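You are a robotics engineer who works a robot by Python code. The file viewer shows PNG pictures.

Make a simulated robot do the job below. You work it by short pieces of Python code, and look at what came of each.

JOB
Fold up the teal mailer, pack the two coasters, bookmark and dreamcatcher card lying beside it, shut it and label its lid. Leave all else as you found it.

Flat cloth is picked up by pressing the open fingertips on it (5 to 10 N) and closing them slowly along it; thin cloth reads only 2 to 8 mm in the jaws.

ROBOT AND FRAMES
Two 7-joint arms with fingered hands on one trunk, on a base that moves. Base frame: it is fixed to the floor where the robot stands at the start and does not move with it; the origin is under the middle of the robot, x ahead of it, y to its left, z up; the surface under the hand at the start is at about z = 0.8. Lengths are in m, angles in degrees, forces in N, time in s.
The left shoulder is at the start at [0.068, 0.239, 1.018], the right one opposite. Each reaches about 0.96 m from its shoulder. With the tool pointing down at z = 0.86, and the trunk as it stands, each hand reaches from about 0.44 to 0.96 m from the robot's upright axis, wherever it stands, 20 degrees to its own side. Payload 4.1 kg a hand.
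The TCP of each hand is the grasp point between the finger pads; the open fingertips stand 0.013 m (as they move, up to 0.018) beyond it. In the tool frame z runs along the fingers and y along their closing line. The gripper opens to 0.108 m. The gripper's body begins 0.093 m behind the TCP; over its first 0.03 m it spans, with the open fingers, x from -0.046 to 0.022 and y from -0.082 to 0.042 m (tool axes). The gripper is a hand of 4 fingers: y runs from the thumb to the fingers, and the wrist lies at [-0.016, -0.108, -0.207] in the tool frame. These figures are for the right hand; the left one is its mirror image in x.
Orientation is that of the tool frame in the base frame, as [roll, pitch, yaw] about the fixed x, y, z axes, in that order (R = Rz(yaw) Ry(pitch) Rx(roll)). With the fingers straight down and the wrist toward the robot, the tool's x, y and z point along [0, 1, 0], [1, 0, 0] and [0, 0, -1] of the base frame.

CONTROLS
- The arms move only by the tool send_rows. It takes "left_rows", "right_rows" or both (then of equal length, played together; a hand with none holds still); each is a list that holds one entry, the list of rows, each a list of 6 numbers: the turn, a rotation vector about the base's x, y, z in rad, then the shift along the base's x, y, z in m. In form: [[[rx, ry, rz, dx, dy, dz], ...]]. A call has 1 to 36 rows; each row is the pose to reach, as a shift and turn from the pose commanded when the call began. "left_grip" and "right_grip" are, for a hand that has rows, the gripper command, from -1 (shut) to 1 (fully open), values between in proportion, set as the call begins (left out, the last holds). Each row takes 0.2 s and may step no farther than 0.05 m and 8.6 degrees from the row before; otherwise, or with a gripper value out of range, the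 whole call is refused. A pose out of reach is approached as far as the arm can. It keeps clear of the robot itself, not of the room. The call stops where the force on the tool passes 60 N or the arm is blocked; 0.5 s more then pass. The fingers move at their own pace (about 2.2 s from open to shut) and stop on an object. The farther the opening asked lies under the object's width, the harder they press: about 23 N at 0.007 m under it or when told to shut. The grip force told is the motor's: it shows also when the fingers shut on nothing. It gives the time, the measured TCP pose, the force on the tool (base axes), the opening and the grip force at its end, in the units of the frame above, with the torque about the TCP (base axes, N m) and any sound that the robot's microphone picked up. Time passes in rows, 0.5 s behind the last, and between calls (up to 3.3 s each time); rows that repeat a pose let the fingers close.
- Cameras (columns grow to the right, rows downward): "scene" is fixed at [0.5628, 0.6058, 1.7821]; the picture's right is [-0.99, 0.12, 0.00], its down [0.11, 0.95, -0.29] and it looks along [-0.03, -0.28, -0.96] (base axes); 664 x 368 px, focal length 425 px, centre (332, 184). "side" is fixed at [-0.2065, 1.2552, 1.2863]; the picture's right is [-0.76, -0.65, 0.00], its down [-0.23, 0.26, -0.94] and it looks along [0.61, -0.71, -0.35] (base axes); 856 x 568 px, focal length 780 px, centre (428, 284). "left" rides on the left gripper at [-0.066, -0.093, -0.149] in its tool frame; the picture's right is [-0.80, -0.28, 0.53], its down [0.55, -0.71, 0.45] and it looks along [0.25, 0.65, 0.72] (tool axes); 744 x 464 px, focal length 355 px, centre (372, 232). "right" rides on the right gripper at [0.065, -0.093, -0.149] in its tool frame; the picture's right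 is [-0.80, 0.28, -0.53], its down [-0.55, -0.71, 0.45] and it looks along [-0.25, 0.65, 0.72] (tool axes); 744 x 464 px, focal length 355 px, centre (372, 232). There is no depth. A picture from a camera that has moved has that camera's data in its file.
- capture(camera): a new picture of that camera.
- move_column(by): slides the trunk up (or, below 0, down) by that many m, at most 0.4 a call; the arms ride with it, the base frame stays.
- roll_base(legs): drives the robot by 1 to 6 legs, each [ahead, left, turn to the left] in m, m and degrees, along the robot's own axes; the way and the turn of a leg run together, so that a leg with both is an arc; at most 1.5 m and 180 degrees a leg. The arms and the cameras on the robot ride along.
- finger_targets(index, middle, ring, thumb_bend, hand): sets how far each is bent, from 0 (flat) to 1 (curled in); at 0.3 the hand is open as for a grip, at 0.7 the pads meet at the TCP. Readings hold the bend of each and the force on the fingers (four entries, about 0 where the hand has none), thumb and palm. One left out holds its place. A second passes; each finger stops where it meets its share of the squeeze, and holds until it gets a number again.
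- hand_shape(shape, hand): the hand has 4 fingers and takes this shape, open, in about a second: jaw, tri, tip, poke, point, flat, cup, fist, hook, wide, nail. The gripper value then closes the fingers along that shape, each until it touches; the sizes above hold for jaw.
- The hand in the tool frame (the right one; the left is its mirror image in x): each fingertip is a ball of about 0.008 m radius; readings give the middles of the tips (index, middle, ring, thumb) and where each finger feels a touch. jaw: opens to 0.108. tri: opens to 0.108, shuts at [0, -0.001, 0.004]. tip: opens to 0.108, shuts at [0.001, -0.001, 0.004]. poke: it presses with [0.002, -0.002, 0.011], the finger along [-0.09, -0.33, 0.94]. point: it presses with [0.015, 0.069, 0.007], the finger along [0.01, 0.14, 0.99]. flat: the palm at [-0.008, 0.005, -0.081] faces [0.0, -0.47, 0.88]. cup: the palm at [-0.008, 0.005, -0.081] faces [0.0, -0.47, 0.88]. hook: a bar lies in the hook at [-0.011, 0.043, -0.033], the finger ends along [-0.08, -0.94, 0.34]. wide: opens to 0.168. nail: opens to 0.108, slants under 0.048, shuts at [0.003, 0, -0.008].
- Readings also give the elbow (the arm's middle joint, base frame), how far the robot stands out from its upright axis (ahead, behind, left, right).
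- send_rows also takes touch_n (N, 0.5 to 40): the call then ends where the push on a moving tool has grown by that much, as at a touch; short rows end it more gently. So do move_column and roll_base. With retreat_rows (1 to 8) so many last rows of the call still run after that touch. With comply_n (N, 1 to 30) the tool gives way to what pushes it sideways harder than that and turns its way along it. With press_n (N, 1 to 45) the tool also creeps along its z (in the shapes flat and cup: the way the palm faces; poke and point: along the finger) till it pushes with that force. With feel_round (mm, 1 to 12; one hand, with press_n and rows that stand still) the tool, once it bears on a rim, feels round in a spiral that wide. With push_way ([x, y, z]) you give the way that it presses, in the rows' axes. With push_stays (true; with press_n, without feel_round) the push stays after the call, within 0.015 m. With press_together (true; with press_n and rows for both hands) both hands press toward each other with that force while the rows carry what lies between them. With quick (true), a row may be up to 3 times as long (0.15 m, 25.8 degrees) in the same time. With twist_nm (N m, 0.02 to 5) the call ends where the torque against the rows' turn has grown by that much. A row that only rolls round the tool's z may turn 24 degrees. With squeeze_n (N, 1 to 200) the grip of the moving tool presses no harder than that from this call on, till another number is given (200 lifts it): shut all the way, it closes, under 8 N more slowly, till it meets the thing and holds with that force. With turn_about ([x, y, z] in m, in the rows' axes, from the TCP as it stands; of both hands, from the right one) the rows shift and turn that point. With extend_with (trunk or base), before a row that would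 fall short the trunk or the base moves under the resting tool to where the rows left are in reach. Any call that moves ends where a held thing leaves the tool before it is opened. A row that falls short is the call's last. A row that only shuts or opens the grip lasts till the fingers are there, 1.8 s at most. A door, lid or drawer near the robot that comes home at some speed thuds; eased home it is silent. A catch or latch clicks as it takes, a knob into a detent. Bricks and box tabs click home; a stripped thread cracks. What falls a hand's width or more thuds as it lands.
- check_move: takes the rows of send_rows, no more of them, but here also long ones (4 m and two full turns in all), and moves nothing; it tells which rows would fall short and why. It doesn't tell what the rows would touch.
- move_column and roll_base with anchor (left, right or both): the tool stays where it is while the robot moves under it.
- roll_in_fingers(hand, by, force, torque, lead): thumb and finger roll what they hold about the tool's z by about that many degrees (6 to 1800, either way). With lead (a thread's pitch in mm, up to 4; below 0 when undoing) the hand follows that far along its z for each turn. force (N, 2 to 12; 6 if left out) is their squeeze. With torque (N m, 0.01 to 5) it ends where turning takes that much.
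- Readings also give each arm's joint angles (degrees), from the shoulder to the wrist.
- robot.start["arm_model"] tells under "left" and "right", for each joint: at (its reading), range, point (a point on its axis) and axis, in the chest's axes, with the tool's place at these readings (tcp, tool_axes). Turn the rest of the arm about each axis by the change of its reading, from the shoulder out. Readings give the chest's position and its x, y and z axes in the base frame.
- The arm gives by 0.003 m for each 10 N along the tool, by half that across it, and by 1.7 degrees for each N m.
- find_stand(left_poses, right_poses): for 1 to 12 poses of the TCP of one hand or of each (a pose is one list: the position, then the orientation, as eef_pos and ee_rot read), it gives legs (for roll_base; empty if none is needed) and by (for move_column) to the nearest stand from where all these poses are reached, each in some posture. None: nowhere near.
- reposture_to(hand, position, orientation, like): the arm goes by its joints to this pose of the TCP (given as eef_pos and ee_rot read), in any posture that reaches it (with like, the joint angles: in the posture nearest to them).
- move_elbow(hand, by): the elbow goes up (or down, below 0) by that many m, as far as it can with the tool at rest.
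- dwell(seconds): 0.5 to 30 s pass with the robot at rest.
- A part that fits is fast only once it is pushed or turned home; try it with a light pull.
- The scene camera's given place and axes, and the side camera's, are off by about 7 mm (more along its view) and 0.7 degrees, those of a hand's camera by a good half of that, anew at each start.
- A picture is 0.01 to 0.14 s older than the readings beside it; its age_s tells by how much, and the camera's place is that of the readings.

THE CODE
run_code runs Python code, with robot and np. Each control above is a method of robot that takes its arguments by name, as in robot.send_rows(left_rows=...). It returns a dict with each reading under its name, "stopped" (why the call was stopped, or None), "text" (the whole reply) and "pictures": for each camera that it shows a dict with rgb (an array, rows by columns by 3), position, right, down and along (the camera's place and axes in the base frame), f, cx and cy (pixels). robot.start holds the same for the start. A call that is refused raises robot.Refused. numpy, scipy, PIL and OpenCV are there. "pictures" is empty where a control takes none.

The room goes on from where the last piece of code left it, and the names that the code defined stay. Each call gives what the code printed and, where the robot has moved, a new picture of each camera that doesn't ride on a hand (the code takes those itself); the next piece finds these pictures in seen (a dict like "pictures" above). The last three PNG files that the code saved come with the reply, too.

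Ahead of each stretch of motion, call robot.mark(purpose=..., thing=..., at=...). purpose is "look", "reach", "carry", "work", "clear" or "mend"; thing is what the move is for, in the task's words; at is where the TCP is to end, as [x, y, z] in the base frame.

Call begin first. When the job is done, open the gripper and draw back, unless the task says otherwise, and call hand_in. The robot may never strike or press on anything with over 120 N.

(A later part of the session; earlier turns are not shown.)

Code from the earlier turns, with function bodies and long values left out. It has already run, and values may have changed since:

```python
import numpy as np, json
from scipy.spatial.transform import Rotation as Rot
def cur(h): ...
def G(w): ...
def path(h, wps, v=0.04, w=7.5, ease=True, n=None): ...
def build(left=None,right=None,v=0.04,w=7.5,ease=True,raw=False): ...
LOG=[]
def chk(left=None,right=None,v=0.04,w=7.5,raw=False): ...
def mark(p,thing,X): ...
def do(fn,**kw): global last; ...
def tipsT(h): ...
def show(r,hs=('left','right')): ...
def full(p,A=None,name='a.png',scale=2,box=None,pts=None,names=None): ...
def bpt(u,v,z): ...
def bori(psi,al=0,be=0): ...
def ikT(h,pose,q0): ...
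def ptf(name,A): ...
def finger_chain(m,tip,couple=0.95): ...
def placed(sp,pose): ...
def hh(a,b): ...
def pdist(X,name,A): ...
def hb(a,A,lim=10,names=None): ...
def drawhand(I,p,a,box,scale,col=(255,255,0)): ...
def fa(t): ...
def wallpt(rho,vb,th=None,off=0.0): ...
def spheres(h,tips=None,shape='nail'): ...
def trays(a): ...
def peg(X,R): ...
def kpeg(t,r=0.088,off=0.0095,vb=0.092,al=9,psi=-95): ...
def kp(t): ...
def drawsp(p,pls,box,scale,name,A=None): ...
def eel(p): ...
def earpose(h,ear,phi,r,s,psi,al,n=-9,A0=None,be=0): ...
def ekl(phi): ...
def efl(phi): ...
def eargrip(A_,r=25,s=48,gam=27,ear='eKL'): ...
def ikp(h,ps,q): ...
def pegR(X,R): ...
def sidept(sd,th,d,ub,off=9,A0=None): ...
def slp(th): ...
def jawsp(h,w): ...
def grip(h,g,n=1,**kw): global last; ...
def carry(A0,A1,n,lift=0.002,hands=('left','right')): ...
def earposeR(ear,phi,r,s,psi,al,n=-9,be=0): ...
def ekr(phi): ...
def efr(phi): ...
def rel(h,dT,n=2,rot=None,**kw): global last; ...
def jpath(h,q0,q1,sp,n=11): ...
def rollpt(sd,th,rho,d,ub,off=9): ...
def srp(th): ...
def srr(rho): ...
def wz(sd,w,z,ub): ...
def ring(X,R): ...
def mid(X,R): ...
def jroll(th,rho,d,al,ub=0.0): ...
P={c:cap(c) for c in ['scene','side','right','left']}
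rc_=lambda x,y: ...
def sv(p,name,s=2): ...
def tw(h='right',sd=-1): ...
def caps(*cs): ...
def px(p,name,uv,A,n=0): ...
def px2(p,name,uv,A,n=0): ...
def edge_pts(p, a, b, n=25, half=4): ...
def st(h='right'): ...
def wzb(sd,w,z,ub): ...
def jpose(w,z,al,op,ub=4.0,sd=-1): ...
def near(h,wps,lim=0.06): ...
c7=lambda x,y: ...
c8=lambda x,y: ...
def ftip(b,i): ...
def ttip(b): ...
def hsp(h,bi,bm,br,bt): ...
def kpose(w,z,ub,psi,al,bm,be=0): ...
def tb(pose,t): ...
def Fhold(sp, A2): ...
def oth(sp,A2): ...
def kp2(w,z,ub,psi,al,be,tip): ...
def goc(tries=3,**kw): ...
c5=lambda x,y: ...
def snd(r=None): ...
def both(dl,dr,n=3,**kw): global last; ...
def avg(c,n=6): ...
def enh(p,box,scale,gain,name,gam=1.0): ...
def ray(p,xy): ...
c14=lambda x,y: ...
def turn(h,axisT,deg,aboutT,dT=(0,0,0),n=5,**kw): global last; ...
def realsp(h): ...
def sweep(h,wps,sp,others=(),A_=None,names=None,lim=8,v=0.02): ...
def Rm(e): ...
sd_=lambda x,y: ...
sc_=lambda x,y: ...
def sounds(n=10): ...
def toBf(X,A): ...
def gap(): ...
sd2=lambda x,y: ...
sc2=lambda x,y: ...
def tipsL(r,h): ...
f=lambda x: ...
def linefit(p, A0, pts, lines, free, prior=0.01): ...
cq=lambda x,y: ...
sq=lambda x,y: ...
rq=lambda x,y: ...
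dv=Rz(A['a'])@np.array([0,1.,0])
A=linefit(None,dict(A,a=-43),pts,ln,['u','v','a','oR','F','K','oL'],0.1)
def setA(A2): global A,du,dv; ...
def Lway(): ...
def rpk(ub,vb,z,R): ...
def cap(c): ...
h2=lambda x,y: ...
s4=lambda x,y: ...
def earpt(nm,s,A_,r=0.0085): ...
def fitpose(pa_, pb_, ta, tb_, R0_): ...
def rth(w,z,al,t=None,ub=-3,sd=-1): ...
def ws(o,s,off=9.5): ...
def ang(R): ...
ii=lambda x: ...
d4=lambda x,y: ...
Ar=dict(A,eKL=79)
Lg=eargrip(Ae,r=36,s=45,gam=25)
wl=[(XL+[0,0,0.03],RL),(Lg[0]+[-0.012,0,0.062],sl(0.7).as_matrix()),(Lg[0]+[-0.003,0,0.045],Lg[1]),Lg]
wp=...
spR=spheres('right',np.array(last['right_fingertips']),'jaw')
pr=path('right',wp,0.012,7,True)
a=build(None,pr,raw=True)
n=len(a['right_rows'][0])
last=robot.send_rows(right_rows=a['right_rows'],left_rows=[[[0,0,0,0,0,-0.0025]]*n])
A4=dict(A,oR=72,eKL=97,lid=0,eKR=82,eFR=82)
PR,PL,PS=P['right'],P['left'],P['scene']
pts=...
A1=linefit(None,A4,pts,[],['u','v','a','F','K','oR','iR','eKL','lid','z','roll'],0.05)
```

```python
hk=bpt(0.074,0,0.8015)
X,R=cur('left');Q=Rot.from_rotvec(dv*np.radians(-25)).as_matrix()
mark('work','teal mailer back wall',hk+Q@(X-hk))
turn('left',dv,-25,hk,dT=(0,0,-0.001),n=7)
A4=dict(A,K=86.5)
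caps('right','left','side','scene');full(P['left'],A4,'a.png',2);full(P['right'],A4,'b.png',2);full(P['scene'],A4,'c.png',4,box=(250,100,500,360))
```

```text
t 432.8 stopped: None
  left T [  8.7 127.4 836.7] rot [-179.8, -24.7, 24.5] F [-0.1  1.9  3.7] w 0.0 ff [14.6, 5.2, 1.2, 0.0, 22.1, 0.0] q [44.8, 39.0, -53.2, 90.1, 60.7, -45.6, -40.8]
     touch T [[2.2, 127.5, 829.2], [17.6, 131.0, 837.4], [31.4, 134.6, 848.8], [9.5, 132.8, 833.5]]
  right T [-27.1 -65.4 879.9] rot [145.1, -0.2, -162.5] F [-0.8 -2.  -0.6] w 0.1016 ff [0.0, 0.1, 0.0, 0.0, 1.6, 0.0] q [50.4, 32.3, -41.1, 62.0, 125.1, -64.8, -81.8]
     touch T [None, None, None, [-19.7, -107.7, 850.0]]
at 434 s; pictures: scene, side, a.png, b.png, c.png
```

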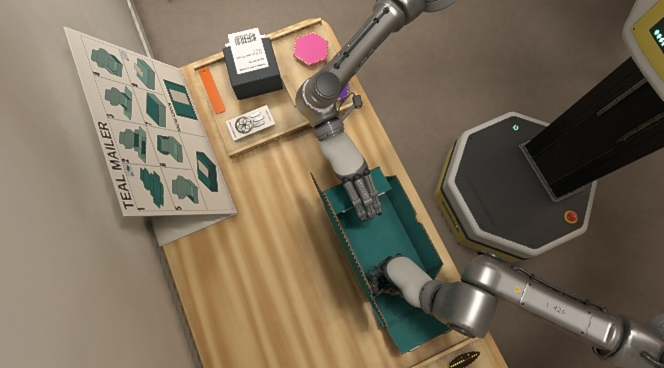

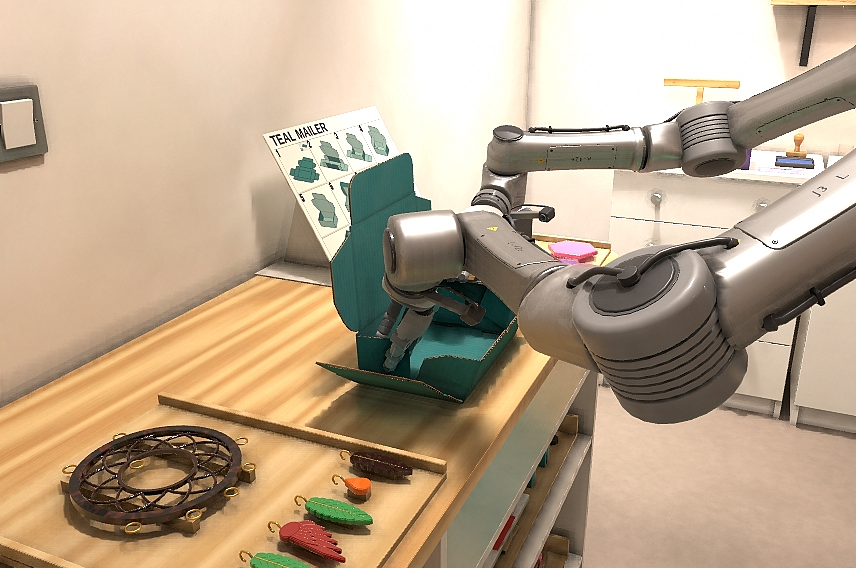

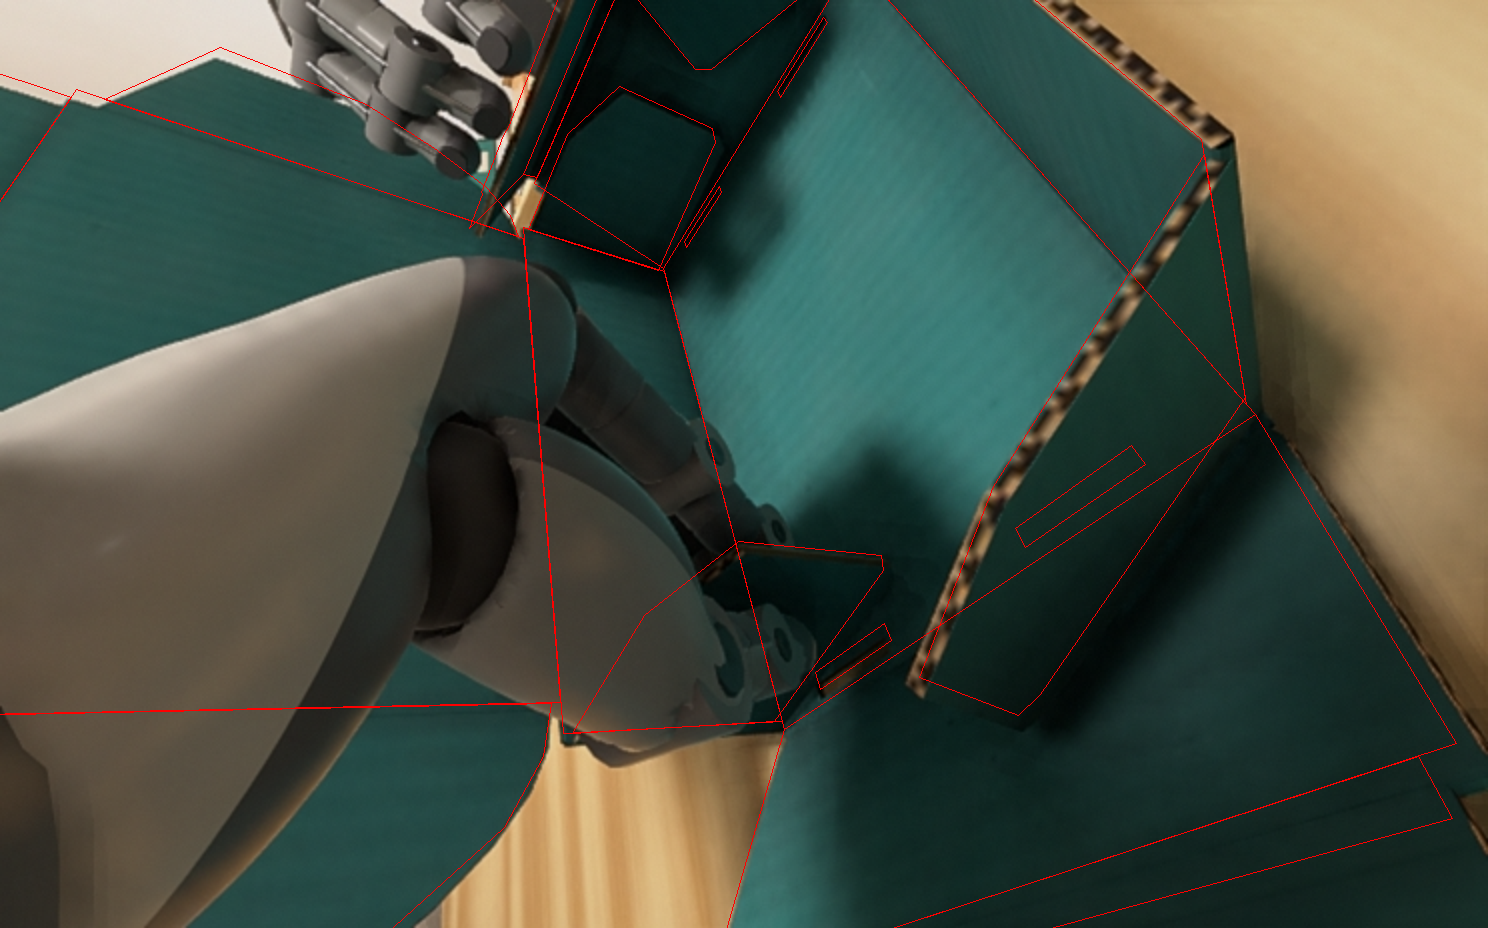

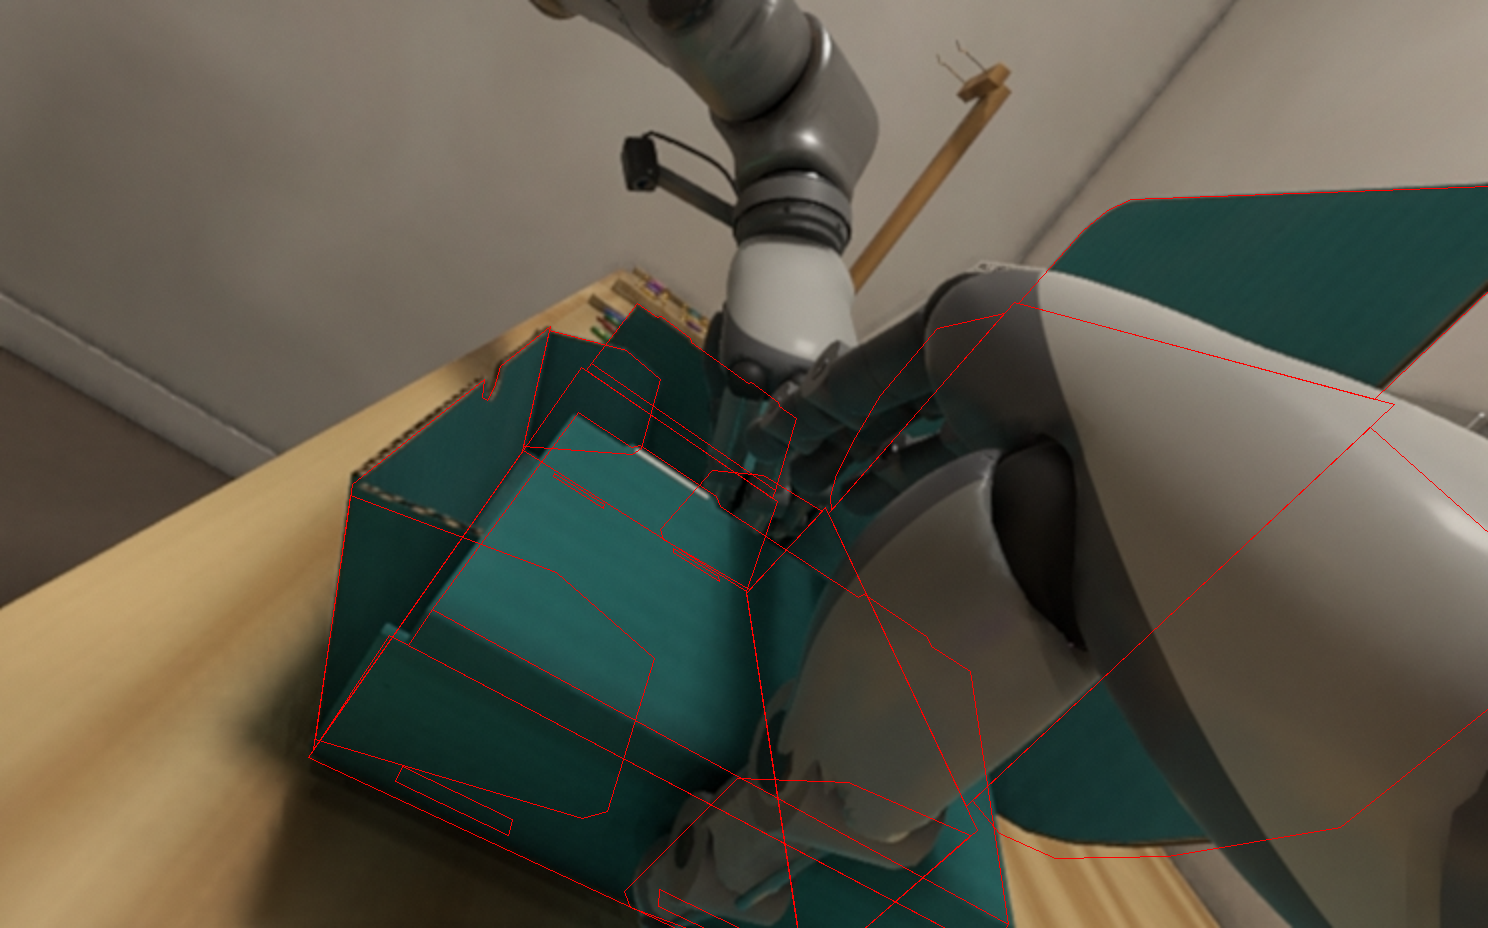

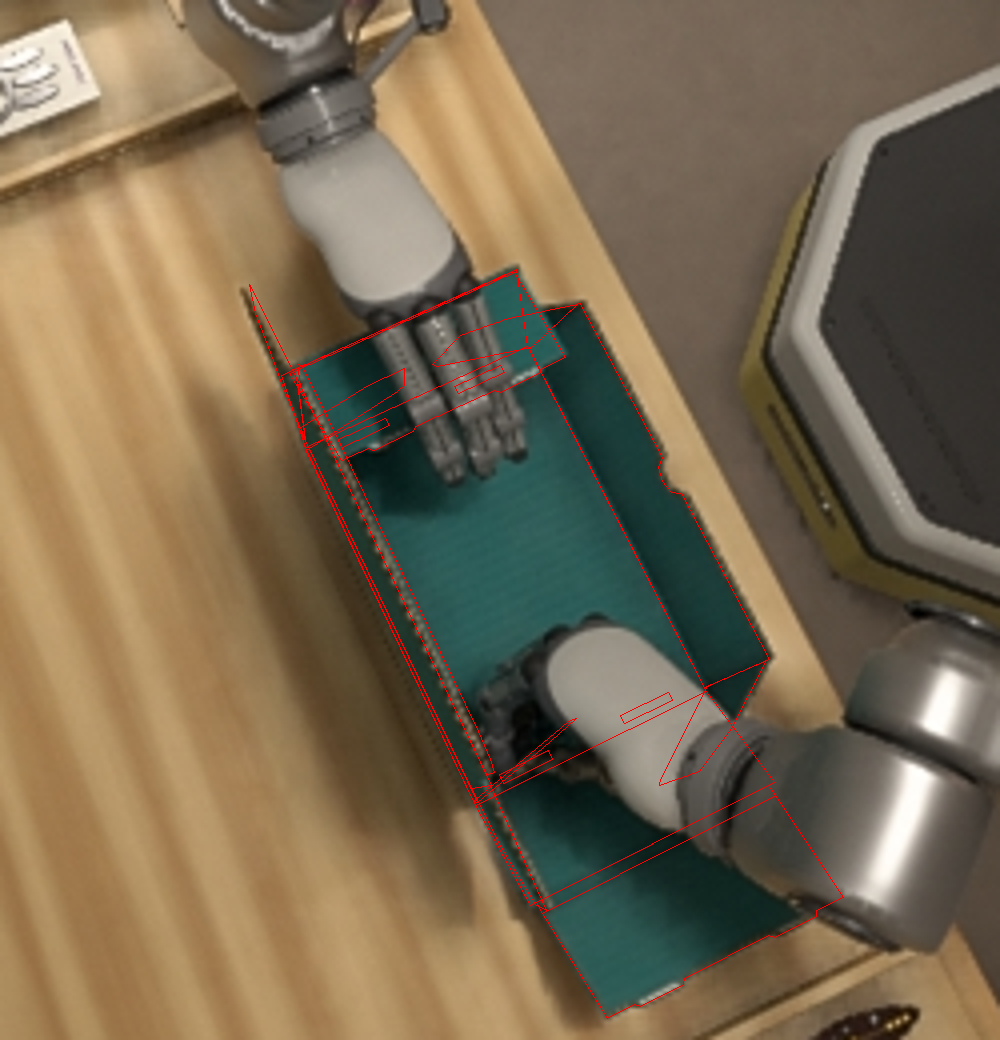

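```python
turn('left',dv,-3,hk,dT=(0,0,-0.006),n=4)
caps('right','left','scene');PR,PL,PS=P['right'],P['left'],P['scene']
setA(dict(A,K=90));full(PL,A,'a.png',2);full(PR,A,'b.png',2)
def show_pose(ps_,sp,A_,lab=''):
    s=placed(sp,ps_);ix=[i for i,l in enumerate(s[2]) if l[0]=='i'];ot=[i for i,l in enumerate(s[2]) if l[0]!='i']
    sub=lambda I:(s[0][I],s[1][I],[s[2][i] for i in I])
    print(lab,'Fhold',Fhold(s,A_),'idx',hb(sub(ix),A_,6),'oth',hb(sub(ot),A_,6),'L',hh(s,realsp('left'))[0])
for psi,al,be,bi,bm,bt,th in ((112,24,-10,0.1,0.42,0.45,(-13,52,-38)),(112,8,-14,0.1,0.48,0.5,(-12,56,-40)),(112,5,-14,0.3,0.52,0.52,(-11,56,-40))):
    R=bori(psi,al,be);ps_=(wzb(-1,*th)-R@ttip(bt),R)
    print([list(tb(ps_,x)) for x in (ftip(bi,0),ftip(bm,1),ftip(bm,2),ttip(bt))])
    show_pose(ps_,hsp('right',bi,bm,bm,bt),dict(A,oR=87,tR=50,iR=55))
```

```text
t 437.6 stopped: None
  left T [  6.2 127.  832.2] rot [179.4, -27.9, 24.8] F [-1.9  1.4 10.3] w 0.0 ff [15.4, 5.8, 1.4, 0.1, 24.1, 0.0] q [42.7, 38.9, -53.0, 91.3, 56.6, -43.0, -40.4]
     touch T [[1.2, 127.0, 824.6], [14.1, 131.0, 833.5], [29.3, 134.7, 844.8], [6.7, 132.7, 829.9]]
  right T [-27.4 -65.4 880.1] rot [145.1, -0.2, -162.4] F [ 0.6 -1.8 -0.7] w 0.1017 ff [0.0, 0.0, 0.0, 0.0, 1.6, 0.1] q [50.5, 32.1, -41.1, 61.7, 125.1, -65.0, -81.9]
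     touch T [None, None, None, [-20.2, -107.3, 850.5]]
[[np.float64(-106.8), np.float64(89.2), np.float64(115.2)], [np.float64(-68.3), np.float64(60.6), np.float64(86.1)], [np.float64(-51.9), np.float64(65.5), np.float64(92.8)], [np.float64(-38.0), np.float64(-13.0), np.float64(52.0)]]
 Fhold None idx {} oth {'eFR': (0, 't3'), 'oR': (2, 't3')} L 95
[[np.float64(-106.6), np.float64(98.8), np.float64(81.9)], [np.float64(-63.1), np.float64(55.7), np.float64(65.8)], [np.float64(-47.6), np.float64(61.4), np.float64(74.0)], [np.float64(-40.0), np.float64(-12.0), np.float64(56.0)]]
 Fhold None idx {} oth {'eFR': (-1, 't3'), 'oR': (1, 't3'), 'iR': (-6, 'm3')} L 93
[[np.float64(-87.9), np.float64(69.7), np.float64(59.3)], [np.float64(-59.0), np.float64(50.2), np.float64(61.6)], [np.float64(-43.6), np.float64(56.1), np.float64(69.8)], [np.float64(-40.0), np.float64(-11.0), np.float64(56.0)]]
 Fhold 85.5 idx {'F': (-1, 'i3')} oth {'eFR': (-2, 't3'), 'oR': (0, 't3'), 'tR': (6, 't3'), 'iR': (-5, 'm3')} L 95
at 439 s; pictures: scene, side, a.png, b.png
```

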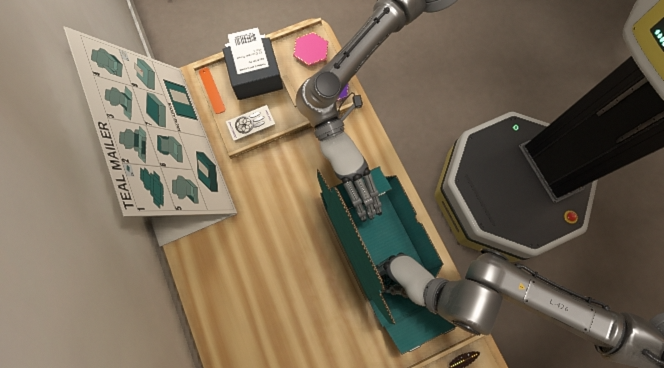

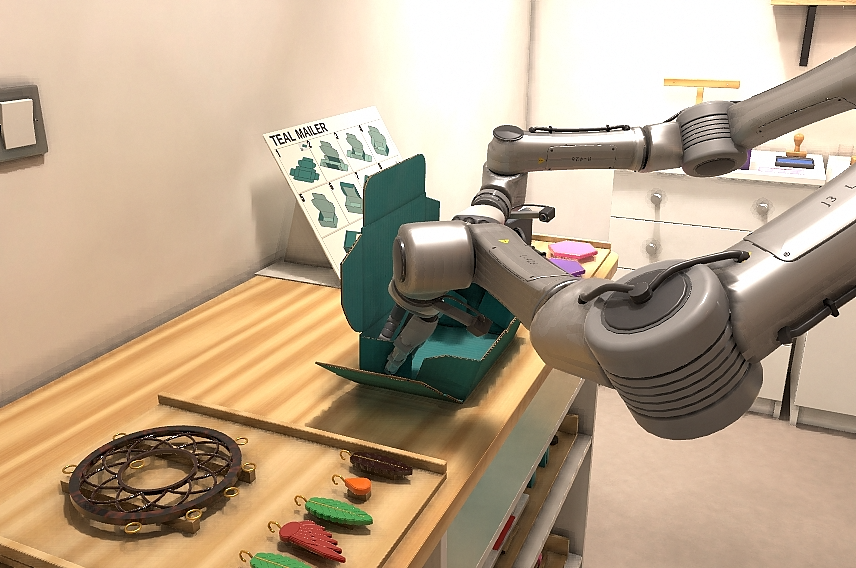

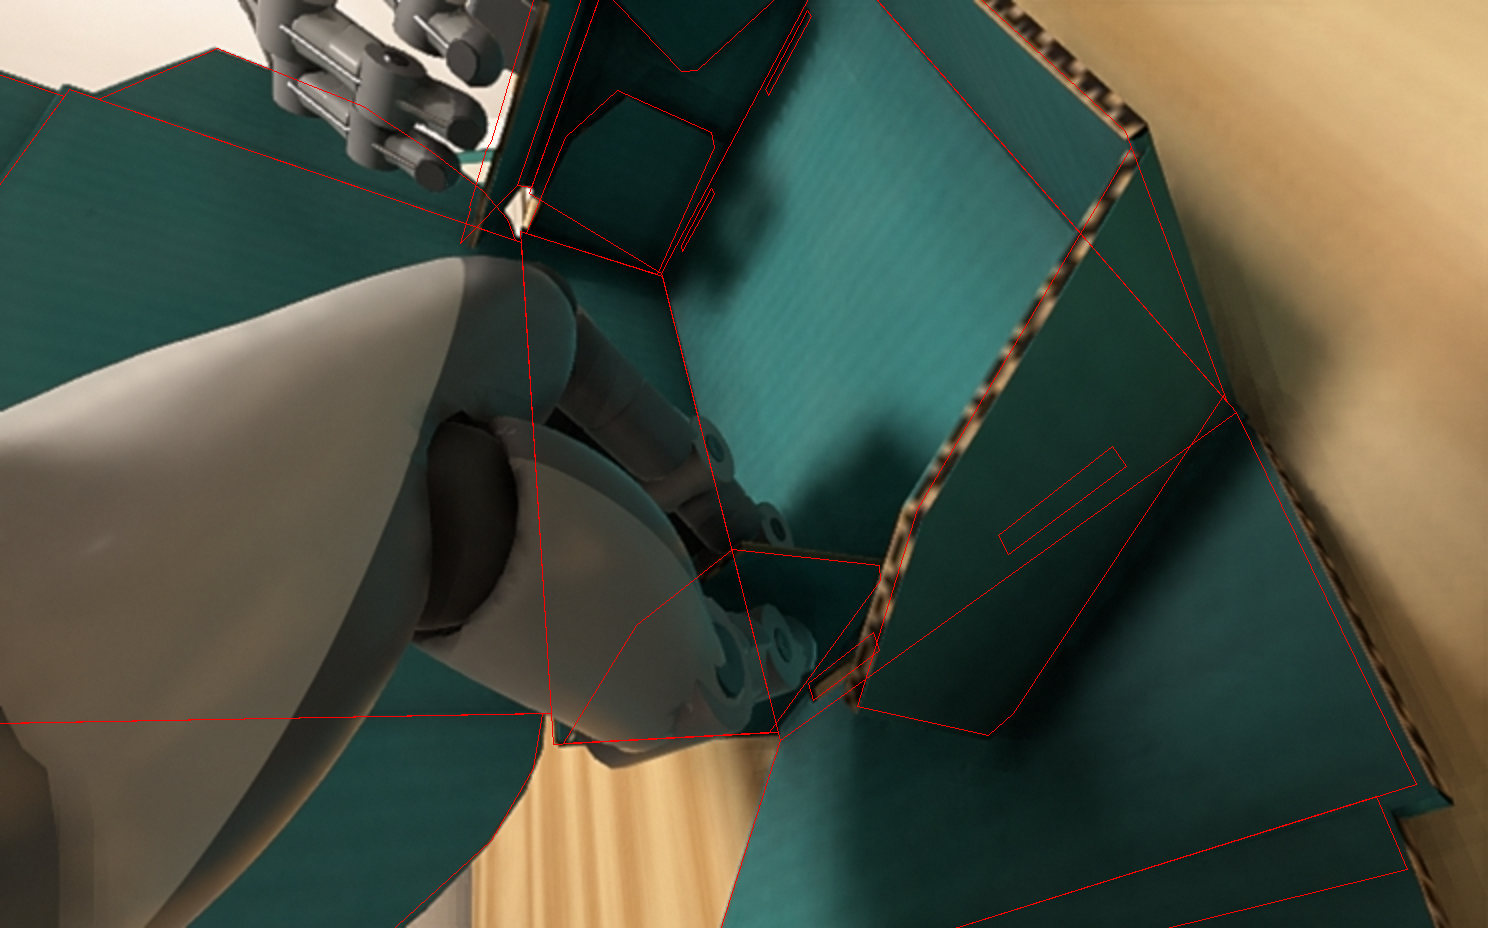

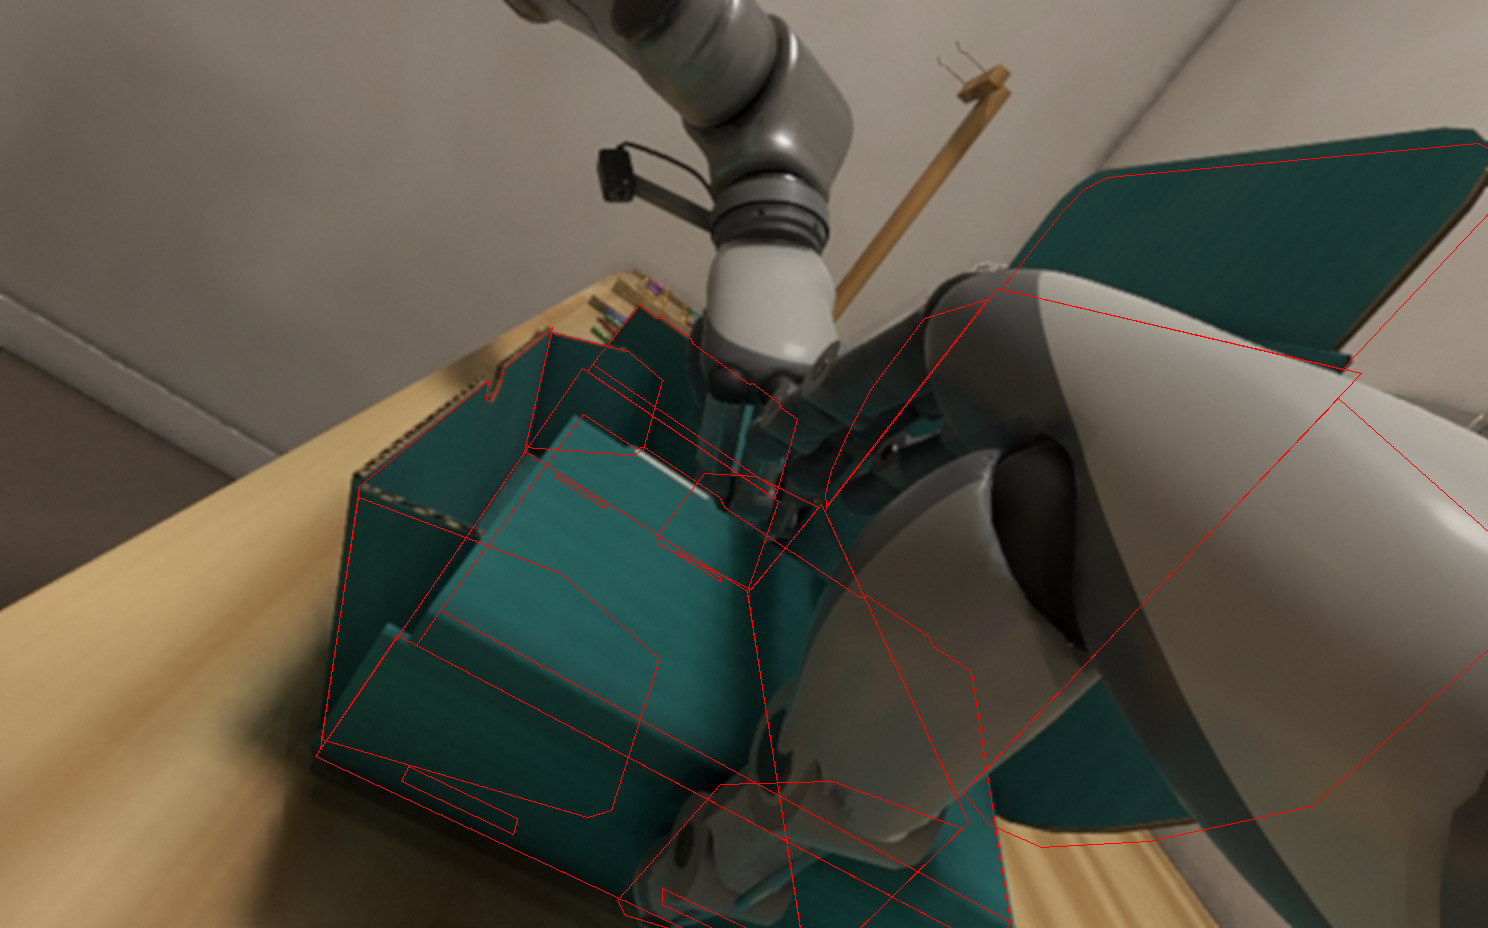

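```python
def rpose(psi,al,be,th,bt=0.45):
    R=bori(psi,al,be);return (wzb(-1,*th)-R@ttip(bt),R)
A6=dict(A,oR=87,tR=50,iR=55,eFR=90,eKR=90)
for lab,psi,al,be,bi,bm,br,th,AA in (('S1',110,26,-10,0.12,0.5,0.5,(-13.5,52,-42),dict(A6,F=70)),('S2',112,10,-14,0.12,0.5,0.5,(-12,56,-42),dict(A6,F=70)),('S3',112,10,-14,0.37,0.56,0.58,(-12,56,-42),dict(A6,F=86,tR=55,iR=60)),
   ('S4',110,3,-8,0.37,0.56,0.58,(-10.5,38,-43),dict(A6,F=86,oR=89,tR=66,iR=70)),('S5',110,3,-8,0.37,0.68,0.7,(-10.5,38,-43),dict(A6,F=86,oR=89,tR=72,iR=76)),('S6',105,1,-4,0.37,0.68,0.7,(-23,32,-46),dict(A6,F=86,oR=89,tR=80,iR=86))):
    ps_=rpose(psi,al,be,th)
    print(lab,[ii(tb(ps_,x)) for x in (ftip(bi,0),ftip(bm,1),ftip(br,2),ttip(0.45))])
    show_pose(ps_,hsp('right',bi,bm,br,0.45),AA)
```

```text
S1 [[-106, 88, 116], [-66, 51, 84], [-49, 55, 91], [-42, -14, 52]]
 Fhold None idx {} oth {'oR': (3, 't3')} L 101
S2 [[-111, 101, 84], [-68, 58, 68], [-52, 64, 77], [-42, -12, 56]]
 Fhold None idx {} oth {'oR': (1, 't3'), 'iR': (-3, 'm3')} L 92
S3 [[-92, 67, 67], [-64, 51, 67], [-48, 54, 75], [-42, -12, 56]]
 Fhold 81.5 idx {'F': (5, 'i3')} oth {'F': (3, 'm3'), 'oR': (1, 't3'), 'iR': (3, 'm3')} L 98
S4 [[-88, 72, 39], [-61, 55, 41], [-44, 58, 47], [-43, -10, 38]]
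 Fhold 83.5 idx {'F': (3, 'i2')} oth {'F': (-1, 'm2'), 'eFR': (5, 't3'), 'oR': (2, 't3'), 'iR': (4, 'm3')} L 88
S5 [[-88, 72, 39], [-56, 40, 40], [-39, 43, 46], [-43, -10, 38]]
 Fhold 83.5 idx {'F': (3, 'i2')} oth {'F': (3, 'm2'), 'eFR': (5, 't3'), 'oR': (2, 't3'), 'iR': (3, 'm3')} L 97
S6 [[-84, 63, 31], [-54, 28, 32], [-36, 30, 37], [-46, -23, 32]]
 Fhold 88.5 idx {'F': (-3, 'i2')} oth {'iR': (3, 'm3')} L 104
at 439 s; pictures: none, as the robot has not moved
```

```python
def sub(s,f_): 
    I=[i for i,l in enumerate(s[2]) if f_(l)];return (s[0][I],s[1][I],[s[2][i] for i in I])
def dF(s,A_):
    R,t=ptf('F',A_);dd,q=pdist(s[0],'F',A_);i=(dd-s[1]).argmin();return (dd-s[1])[i]*1000*1,q[i,2]
def solve_ub(psi,al,be,thw,thz,sp,Ft=86.5,bt=0.45):
    A_=dict(A6,F=Ft)
    for ub in np.arange(-70,0,0.5):
        s=placed(sp,rpose(psi,al,be,(thw,thz,ub),bt))
        if dF(sub(s,lambda l:l[0]=='i'),A_)[0]<=0.3: return ub,dF(sub(s,lambda l:l[0] in 'mr'),A_)[0]
    return None,None
for psi in (112,120,128):
    for bi in (0.22,0.3,0.37):
        o=[]
        for al,be,thw,thz,bm in ((6,-14,-12,56,0.55),(3,-8,-10.5,40,0.55),(3,-8,-10.5,40,0.68),(1,-4,-23,32,0.68)):
            sp=hsp('right',bi,bm,bm+0.02,0.45);ub,cl=solve_ub(psi,al,be,thw,thz,sp)
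            if ub is None: o.append(None);continue
            ps_=rpose(psi,al,be,(thw,thz,ub));o.append((ub,round(cl,1),ii(tb(ps_,ftip(bm,1))),ii(tb(ps_,ftip(bi,0)))[2]))
        print(psi,bi,o)
```

```text
112 0.22 [(np.float64(-27.0), np.float64(13.7), [-49, 53, 63], 64), (np.float64(-32.5), np.float64(6.1), [-54, 56, 43], 43), (np.float64(-32.5), np.float64(11.1), [-47, 40, 42], 43), (np.float64(-36.0), np.float64(7.2), [-50, 27, 32], 32)]
112 0.3 [(np.float64(-34.0), np.float64(7.4), [-56, 53, 63], 61), (np.float64(-37.0), np.float64(2.1), [-58, 56, 43], 42), (np.float64(-37.0), np.float64(6.8), [-52, 40, 42], 42), (np.float64(-39.0), np.float64(4.2), [-53, 27, 32], 31)]
112 0.37 [(np.float64(-37.0), np.float64(4.9), [-59, 53, 63], 60), (np.float64(-36.5), np.float64(2.5), [-58, 56, 43], 41), (np.float64(-36.5), np.float64(7.2), [-51, 40, 42], 41), (np.float64(-38.0), np.float64(5.2), [-52, 27, 32], 31)]
120 0.22 [(np.float64(-14.0), np.float64(16.6), [-45, 50, 63], 64), (np.float64(-21.0), np.float64(7.0), [-51, 52, 43], 43), (np.float64(-21.0), np.float64(13.9), [-42, 37, 42], 43), (np.float64(-25.0), np.float64(8.8), [-46, 25, 32], 32)]
120 0.3 [(np.float64(-22.5), np.float64(8.8), [-54, 50, 63], 61), (np.float64(-26.5), np.float64(2.0), [-57, 52, 43], 42), (np.float64(-26.5), np.float64(8.5), [-48, 37, 42], 42), (np.float64(-29.0), np.float64(4.9), [-50, 25, 32], 31)]
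120 0.37 [(np.float64(-26.0), np.float64(5.8), [-57, 50, 63], 60), (np.float64(-26.0), np.float64(2.5), [-56, 52, 43], 41), (np.float64(-26.0), np.float64(9.0), [-47, 37, 42], 41), (np.float64(-27.5), np.float64(6.4), [-49, 25, 32], 31)]
128 0.22 [(np.float64(-2.5), np.float64(18.9), [-42, 45, 63], 64), (np.float64(-10.5), np.float64(7.7), [-49, 47, 43], 43), (np.float64(-10.5), np.float64(16.3), [-38, 34, 42], 43), (np.float64(-14.5), np.float64(10.7), [-42, 21, 32], 32)]
128 0.3 [(np.float64(-12.5), np.float64(9.6), [-52, 45, 63], 61), (np.float64(-17.0), np.float64(1.9), [-56, 47, 43], 42), (np.float64(-17.0), np.float64(10.0), [-45, 34, 42], 42), (np.float64(-19.5), np.float64(5.7), [-47, 21, 32], 31)]
128 0.37 [(np.float64(-16.5), np.float64(6.1), [-56, 45, 63], 60), (np.float64(-16.5), np.float64(2.3), [-55, 47, 43], 41), (np.float64(-16.5), np.float64(10.5), [-44, 34, 42], 41), (np.float64(-18.0), np.float64(7.2), [-46, 21, 32], 31)]
at 439 s; pictures: none, as the robot has not moved
```

```python
sp=hsp('right',0.22,0.55,0.57,0.45)
S1=rpose(122,28,-10,(-13.5,52,-14));S15=rpose(132,16,-14,(-13,54,-19));S2=rpose(132,6,-15,(-12,56,-19));S3=rpose(120,6,-14,(-12,56,-14));S4=rpose(120,3,-8,(-10.5,40,-21))
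q=np.array(last['right_joint angles'])
for lab,ps_,AA in (('S1',S1,dict(A6,F=70)),('S15',S15,dict(A6,F=70)),('S2',S2,dict(A6,F=70)),('S3',S3,dict(A6,F=86,tR=55,iR=60)),('S4',S4,dict(A6,F=86,oR=89,tR=66,iR=70))):
    r=ikT('right',ps_,q);q=r[0]
    print(lab,[ii(tb(ps_,x)) for x in (ftip(0.22,0),ftip(0.55,1),ftip(0.57,2),ttip(0.45))],q.round(),round(r[1],4),hb(placed(sp,ps_),AA,25,['dR','lid','tuck','F']))
    show_pose(ps_,sp,AA)
chk(right=[S1,S15,S2,S3,S4])
```

```text
S1 [[-89, 63, 103], [-47, 39, 84], [-30, 44, 89], [-14, -14, 52]] [  59.   21.  -34.   41.  112.  -97. -107.] 0.0 {}
 Fhold None idx {} oth {'oR': (3, 't3')} L 107
S15 [[-111, 57, 81], [-63, 37, 72], [-48, 46, 80], [-19, -13, 54]] [  58.   27.  -46.   58.  112.  -91. -107.] 0.0 {'F': (13, 'i3')}
 Fhold None idx {} oth {'oR': (2, 't3'), 'iR': (-3, 'm3')} L 110
S2 [[-110, 64, 64], [-62, 42, 63], [-48, 50, 71], [-19, -12, 56]] [ 57.  31. -51.  72. 105. -81. -99.] 0.0 {'F': (4, 'i3')}
 Fhold None idx {'F': (4, 'i3')} oth {'oR': (1, 't3'), 'tR': (6, 't3'), 'iR': (-5, 'm3')} L 105
S3 [[-87, 81, 64], [-45, 50, 63], [-29, 55, 71], [-14, -12, 56]] [ 54.  32. -49.  76. 100. -74. -86.] 0.0 {'F': (0, 'i3')}
 Fhold 86.5 idx {'F': (0, 'i3')} oth {'oR': (1, 't3'), 'tR': (6, 't3'), 'iR': (-1, 'm3')} L 92
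S4 [[-93, 84, 43], [-51, 52, 43], [-35, 58, 49], [-21, -10, 40]] [ 57.  30. -54.  73. 100. -75. -83.] 0.0 {'F': (0, 'i2')}
 Fhold 86.5 idx {'F': (0, 'i2')} oth {'eFR': (5, 't3'), 'oR': (2, 't3'), 'iR': (3, 'm3')} L 88
rows [12]
every row is in reach
right fingertips at the last pose, as now bent (base frame): [[0.369, 0.41, 0.842], [0.38, 0.424, 0.845], [0.391, 0.436, 0.851], [0.468, 0.341, 0.84]]
at 441 s; pictures: scene, side
```

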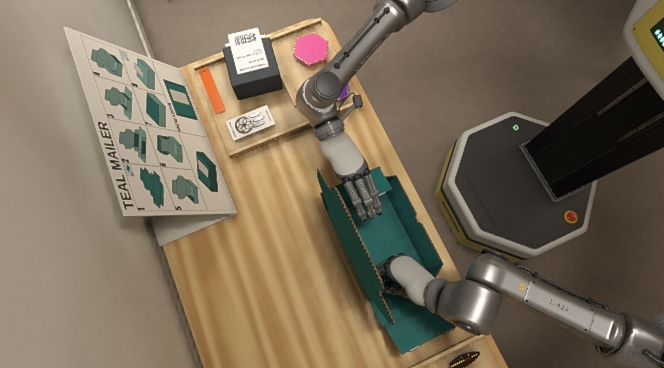

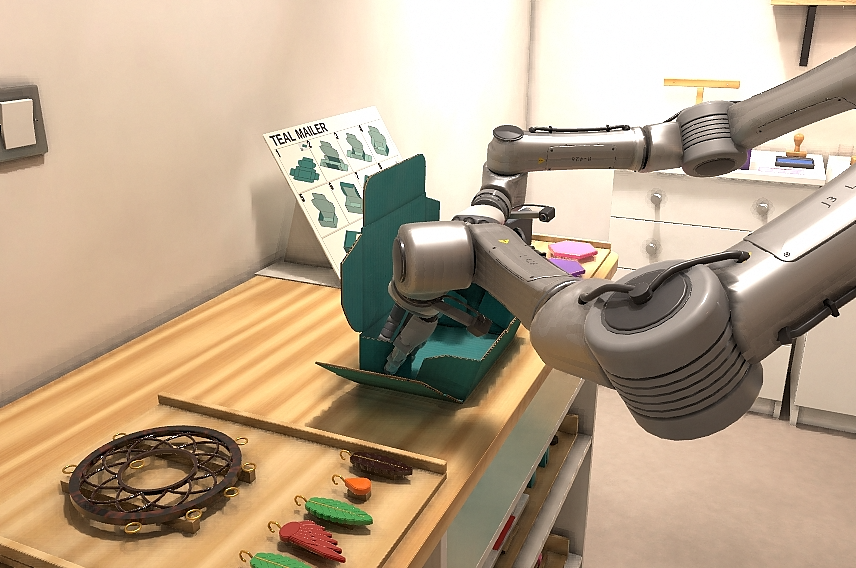

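```python
mark('work','teal mailer right wall',S3[0])
do('finger_targets',hand='right',index=0.22,middle=0.52,ring=0.54,thumb_bend=0.45)
print(last['right_bend'],[toBf(x,A) for x in tipsT('right')],last['right_fingertips'])
caps('right','left','scene');PR,PL,PS=P['right'],P['left'],P['scene']
A4=dict(A,oR=84,tR=48,iR=54,eFR=88,eKR=88);full(PL,A4,'a.png',2);full(PR,A4,'b.png',2)
```

```text
t 443.6 stopped: None
  left T [  7.4 127.  831. ] rot [179.5, -27.6, 24.7] F [-1.2  2.2  9.3] w 0.0 ff [15.4, 2.6, 1.8, 0.0, 21.1, 0.0] q [42.7, 38.9, -53.1, 91.2, 56.8, -43.0, -40.5]
     touch T [[1.2, 127.0, 823.4], [17.4, 130.8, 833.2], [29.6, 135.0, 842.5], [7.8, 132.4, 828.9]]
  right T [-25.2 -64.7 879.9] rot [144.8, 0.0, -162.3] F [-0.   2.   1.1] w 0.1139 ff [0.0, 5.6, 6.5, 0.1, 10.8, 0.1] q [50.5, 31.9, -40.8, 61.0, 125.2, -65.4, -82.4]
     touch T [None, [-15.7, -43.8, 891.7], [1.4, -43.1, 891.5], [-18.2, -102.2, 849.8]]
[0.22, 0.54, 0.55, 0.38] [array([-13.7,  77.5, 122.3]), array([ 4.5, 43.8, 92.1]), array([22.3, 41.4, 95.1]), array([  1.1, -24.9,  45.7])] [[0.0088, 0.074, -0.001], [-0.0095, 0.029, 0.0041], [-0.0273, 0.0289, 0.0003], [-0.0062, -0.0538, 0.0022]]
at 444 s; pictures: scene, side, a.png, b.png
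```

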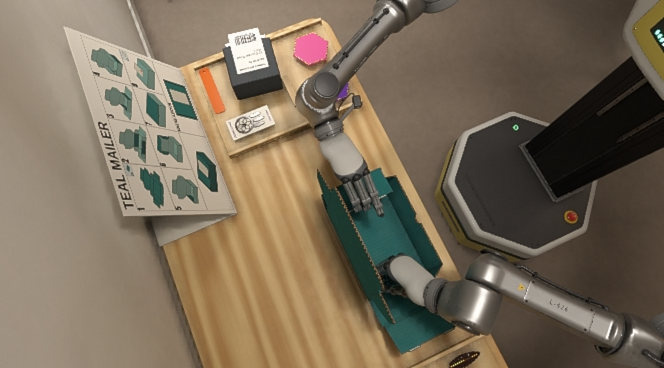

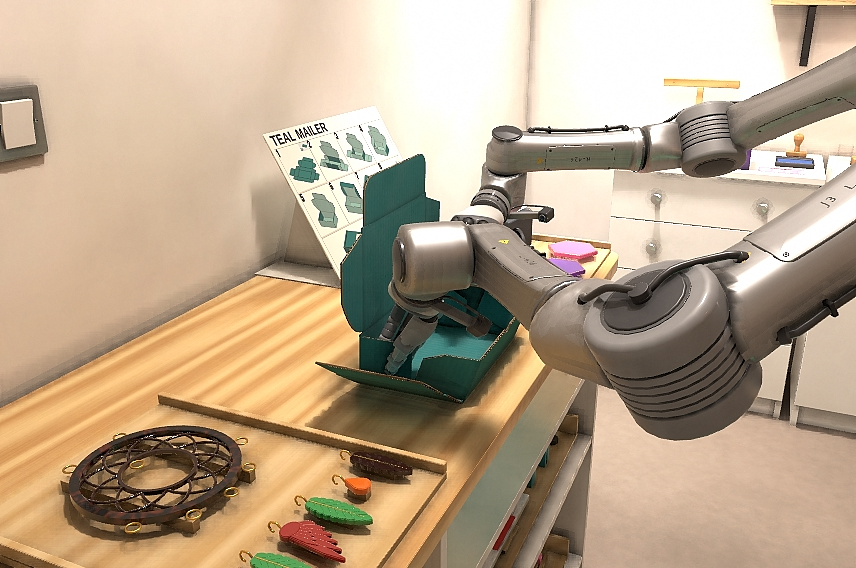

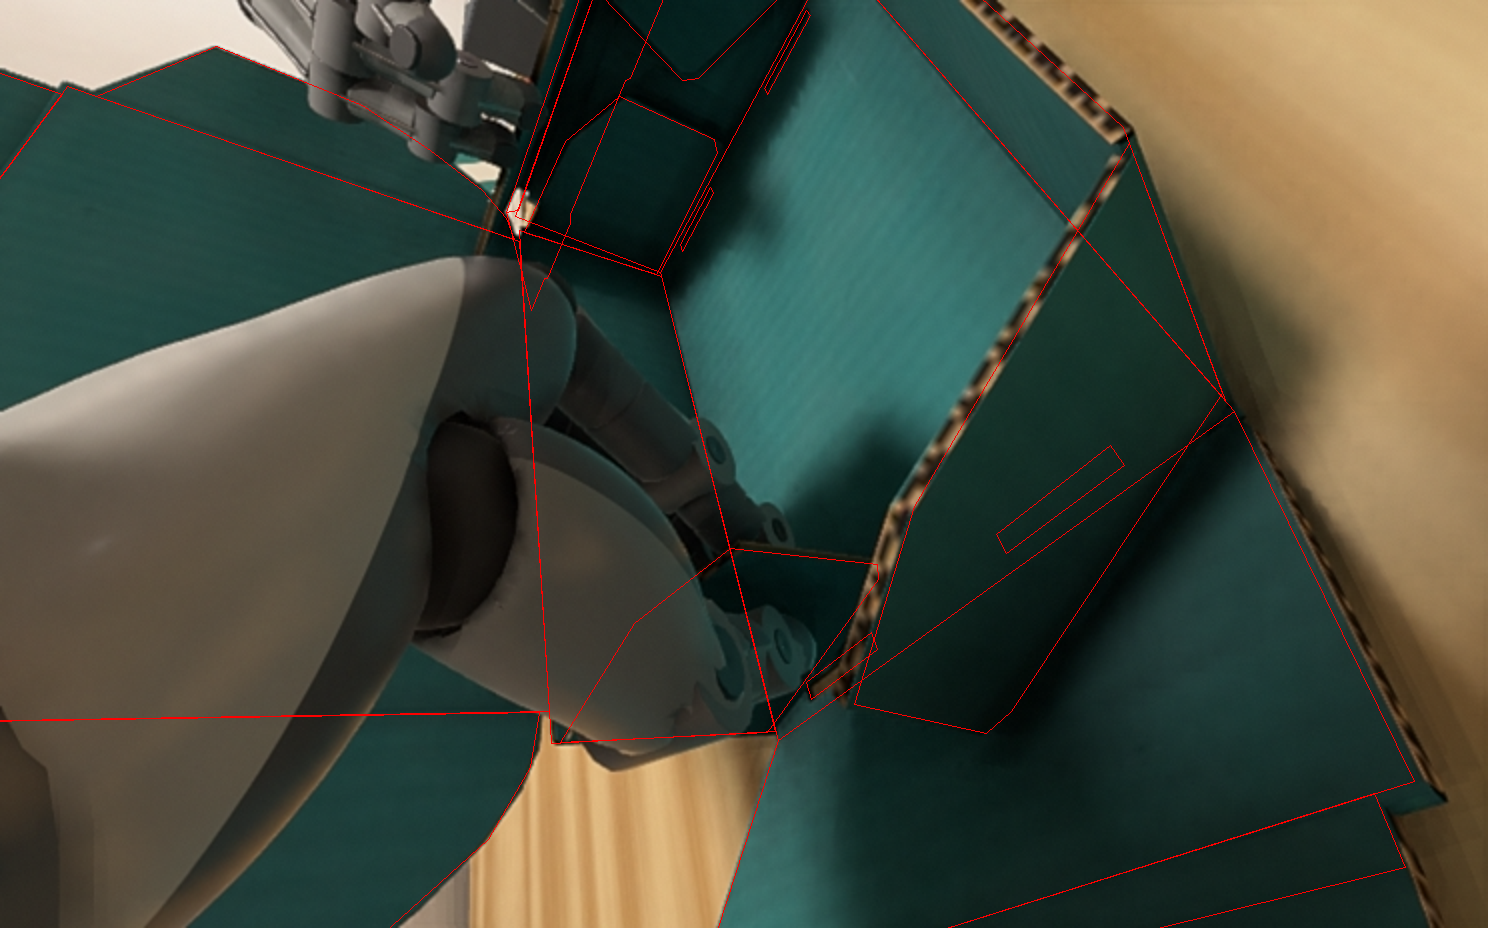

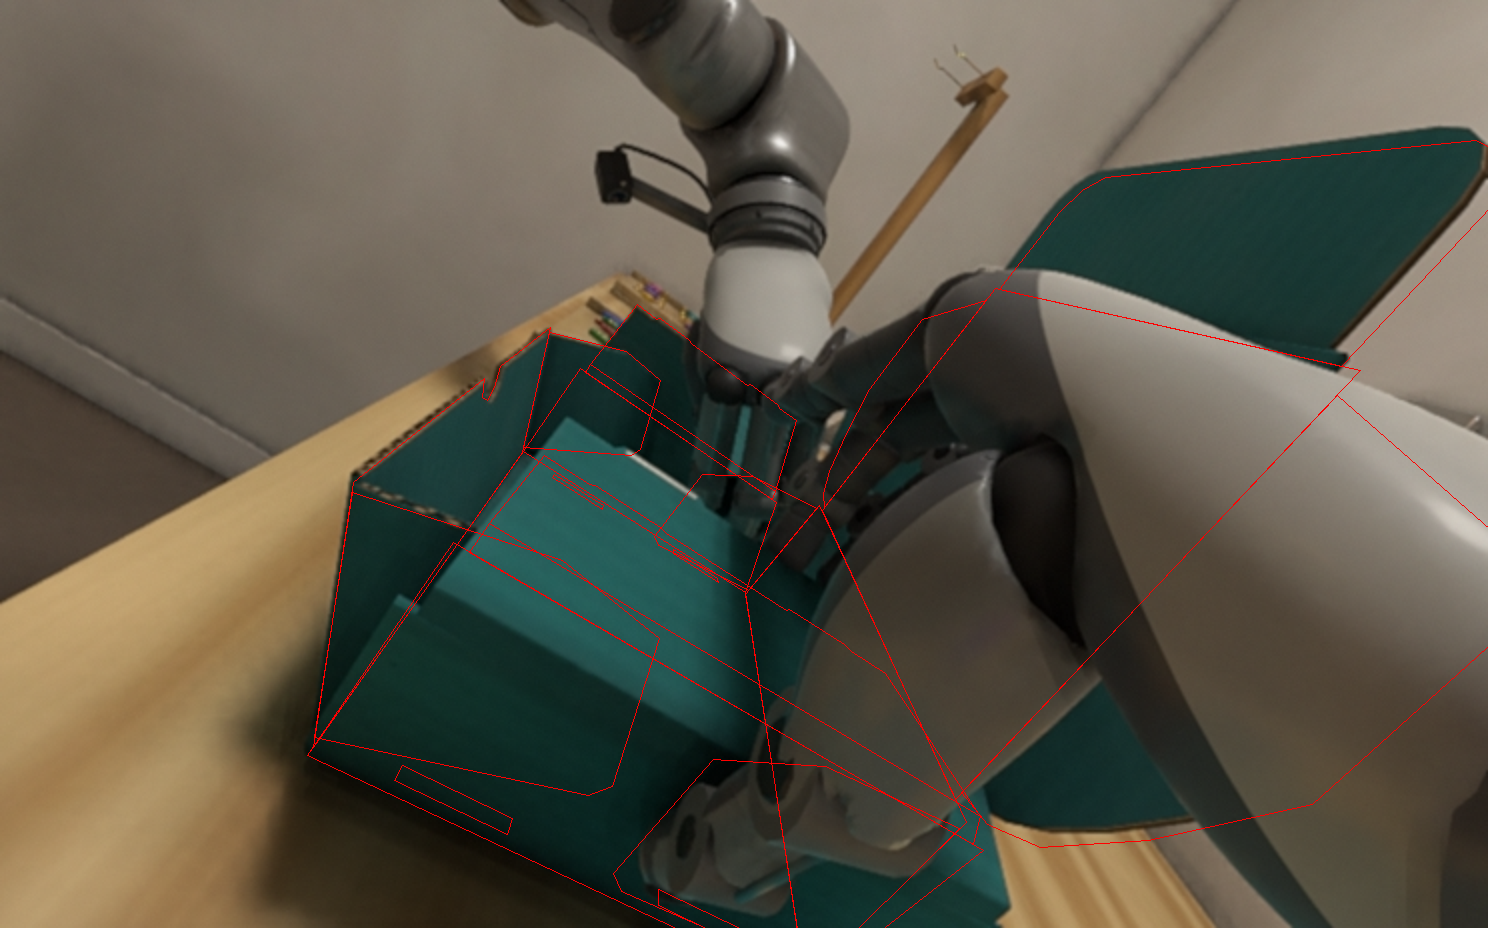

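```python
do('finger_targets',hand='right',middle=0.36,ring=0.38,thumb_bend=0.47)
print(last['right_bend'],[toBf(x,A) for x in tipsT('right')])
if last['right_bend'][3]<0.44:
    do('finger_targets',hand='right',thumb_bend=0.47);print(last['right_bend'],[toBf(x,A) for x in tipsT('right')])
caps('right','left','scene');PR,PL,PS=P['right'],P['left'],P['scene']
full(PL,A4,'a.png',2);full(PR,A4,'b.png',2)
```

```text
t 444.9 stopped: None
  left T [  7.6 127.4 831.5] rot [179.4, -27.6, 24.8] F [-0.5  3.  11. ] w 0.0 ff [16.3, 2.1, 0.6, 0.0, 21.5, 0.1] q [42.7, 38.9, -53.0, 91.2, 56.8, -43.0, -40.4]
     touch T [[1.7, 127.8, 823.2], [16.9, 133.7, 833.6], [29.9, 136.3, 843.6], [8.2, 131.9, 829.9]]
  right T [-26.1 -68.6 880.4] rot [145.3, -0.1, -162.6] F [-0.6 -4.6 -0.4] w 0.0952 ff [0.1, 0.1, 0.0, 0.1, 4.4, 0.0] q [50.6, 32.2, -41.0, 61.3, 125.0, -65.2, -82.0]
     touch T [None, None, None, [-23.5, -90.3, 859.3]]
[0.22, 0.36, 0.38, 0.5] [array([-14.3,  74.1, 122.3]), array([  3.9,  59.6, 107. ]), array([ 21.4,  55.3, 109.1]), array([ -3.1, -13.3,  56.9])]
at 445 s; pictures: scene, side, a.png, b.png
```

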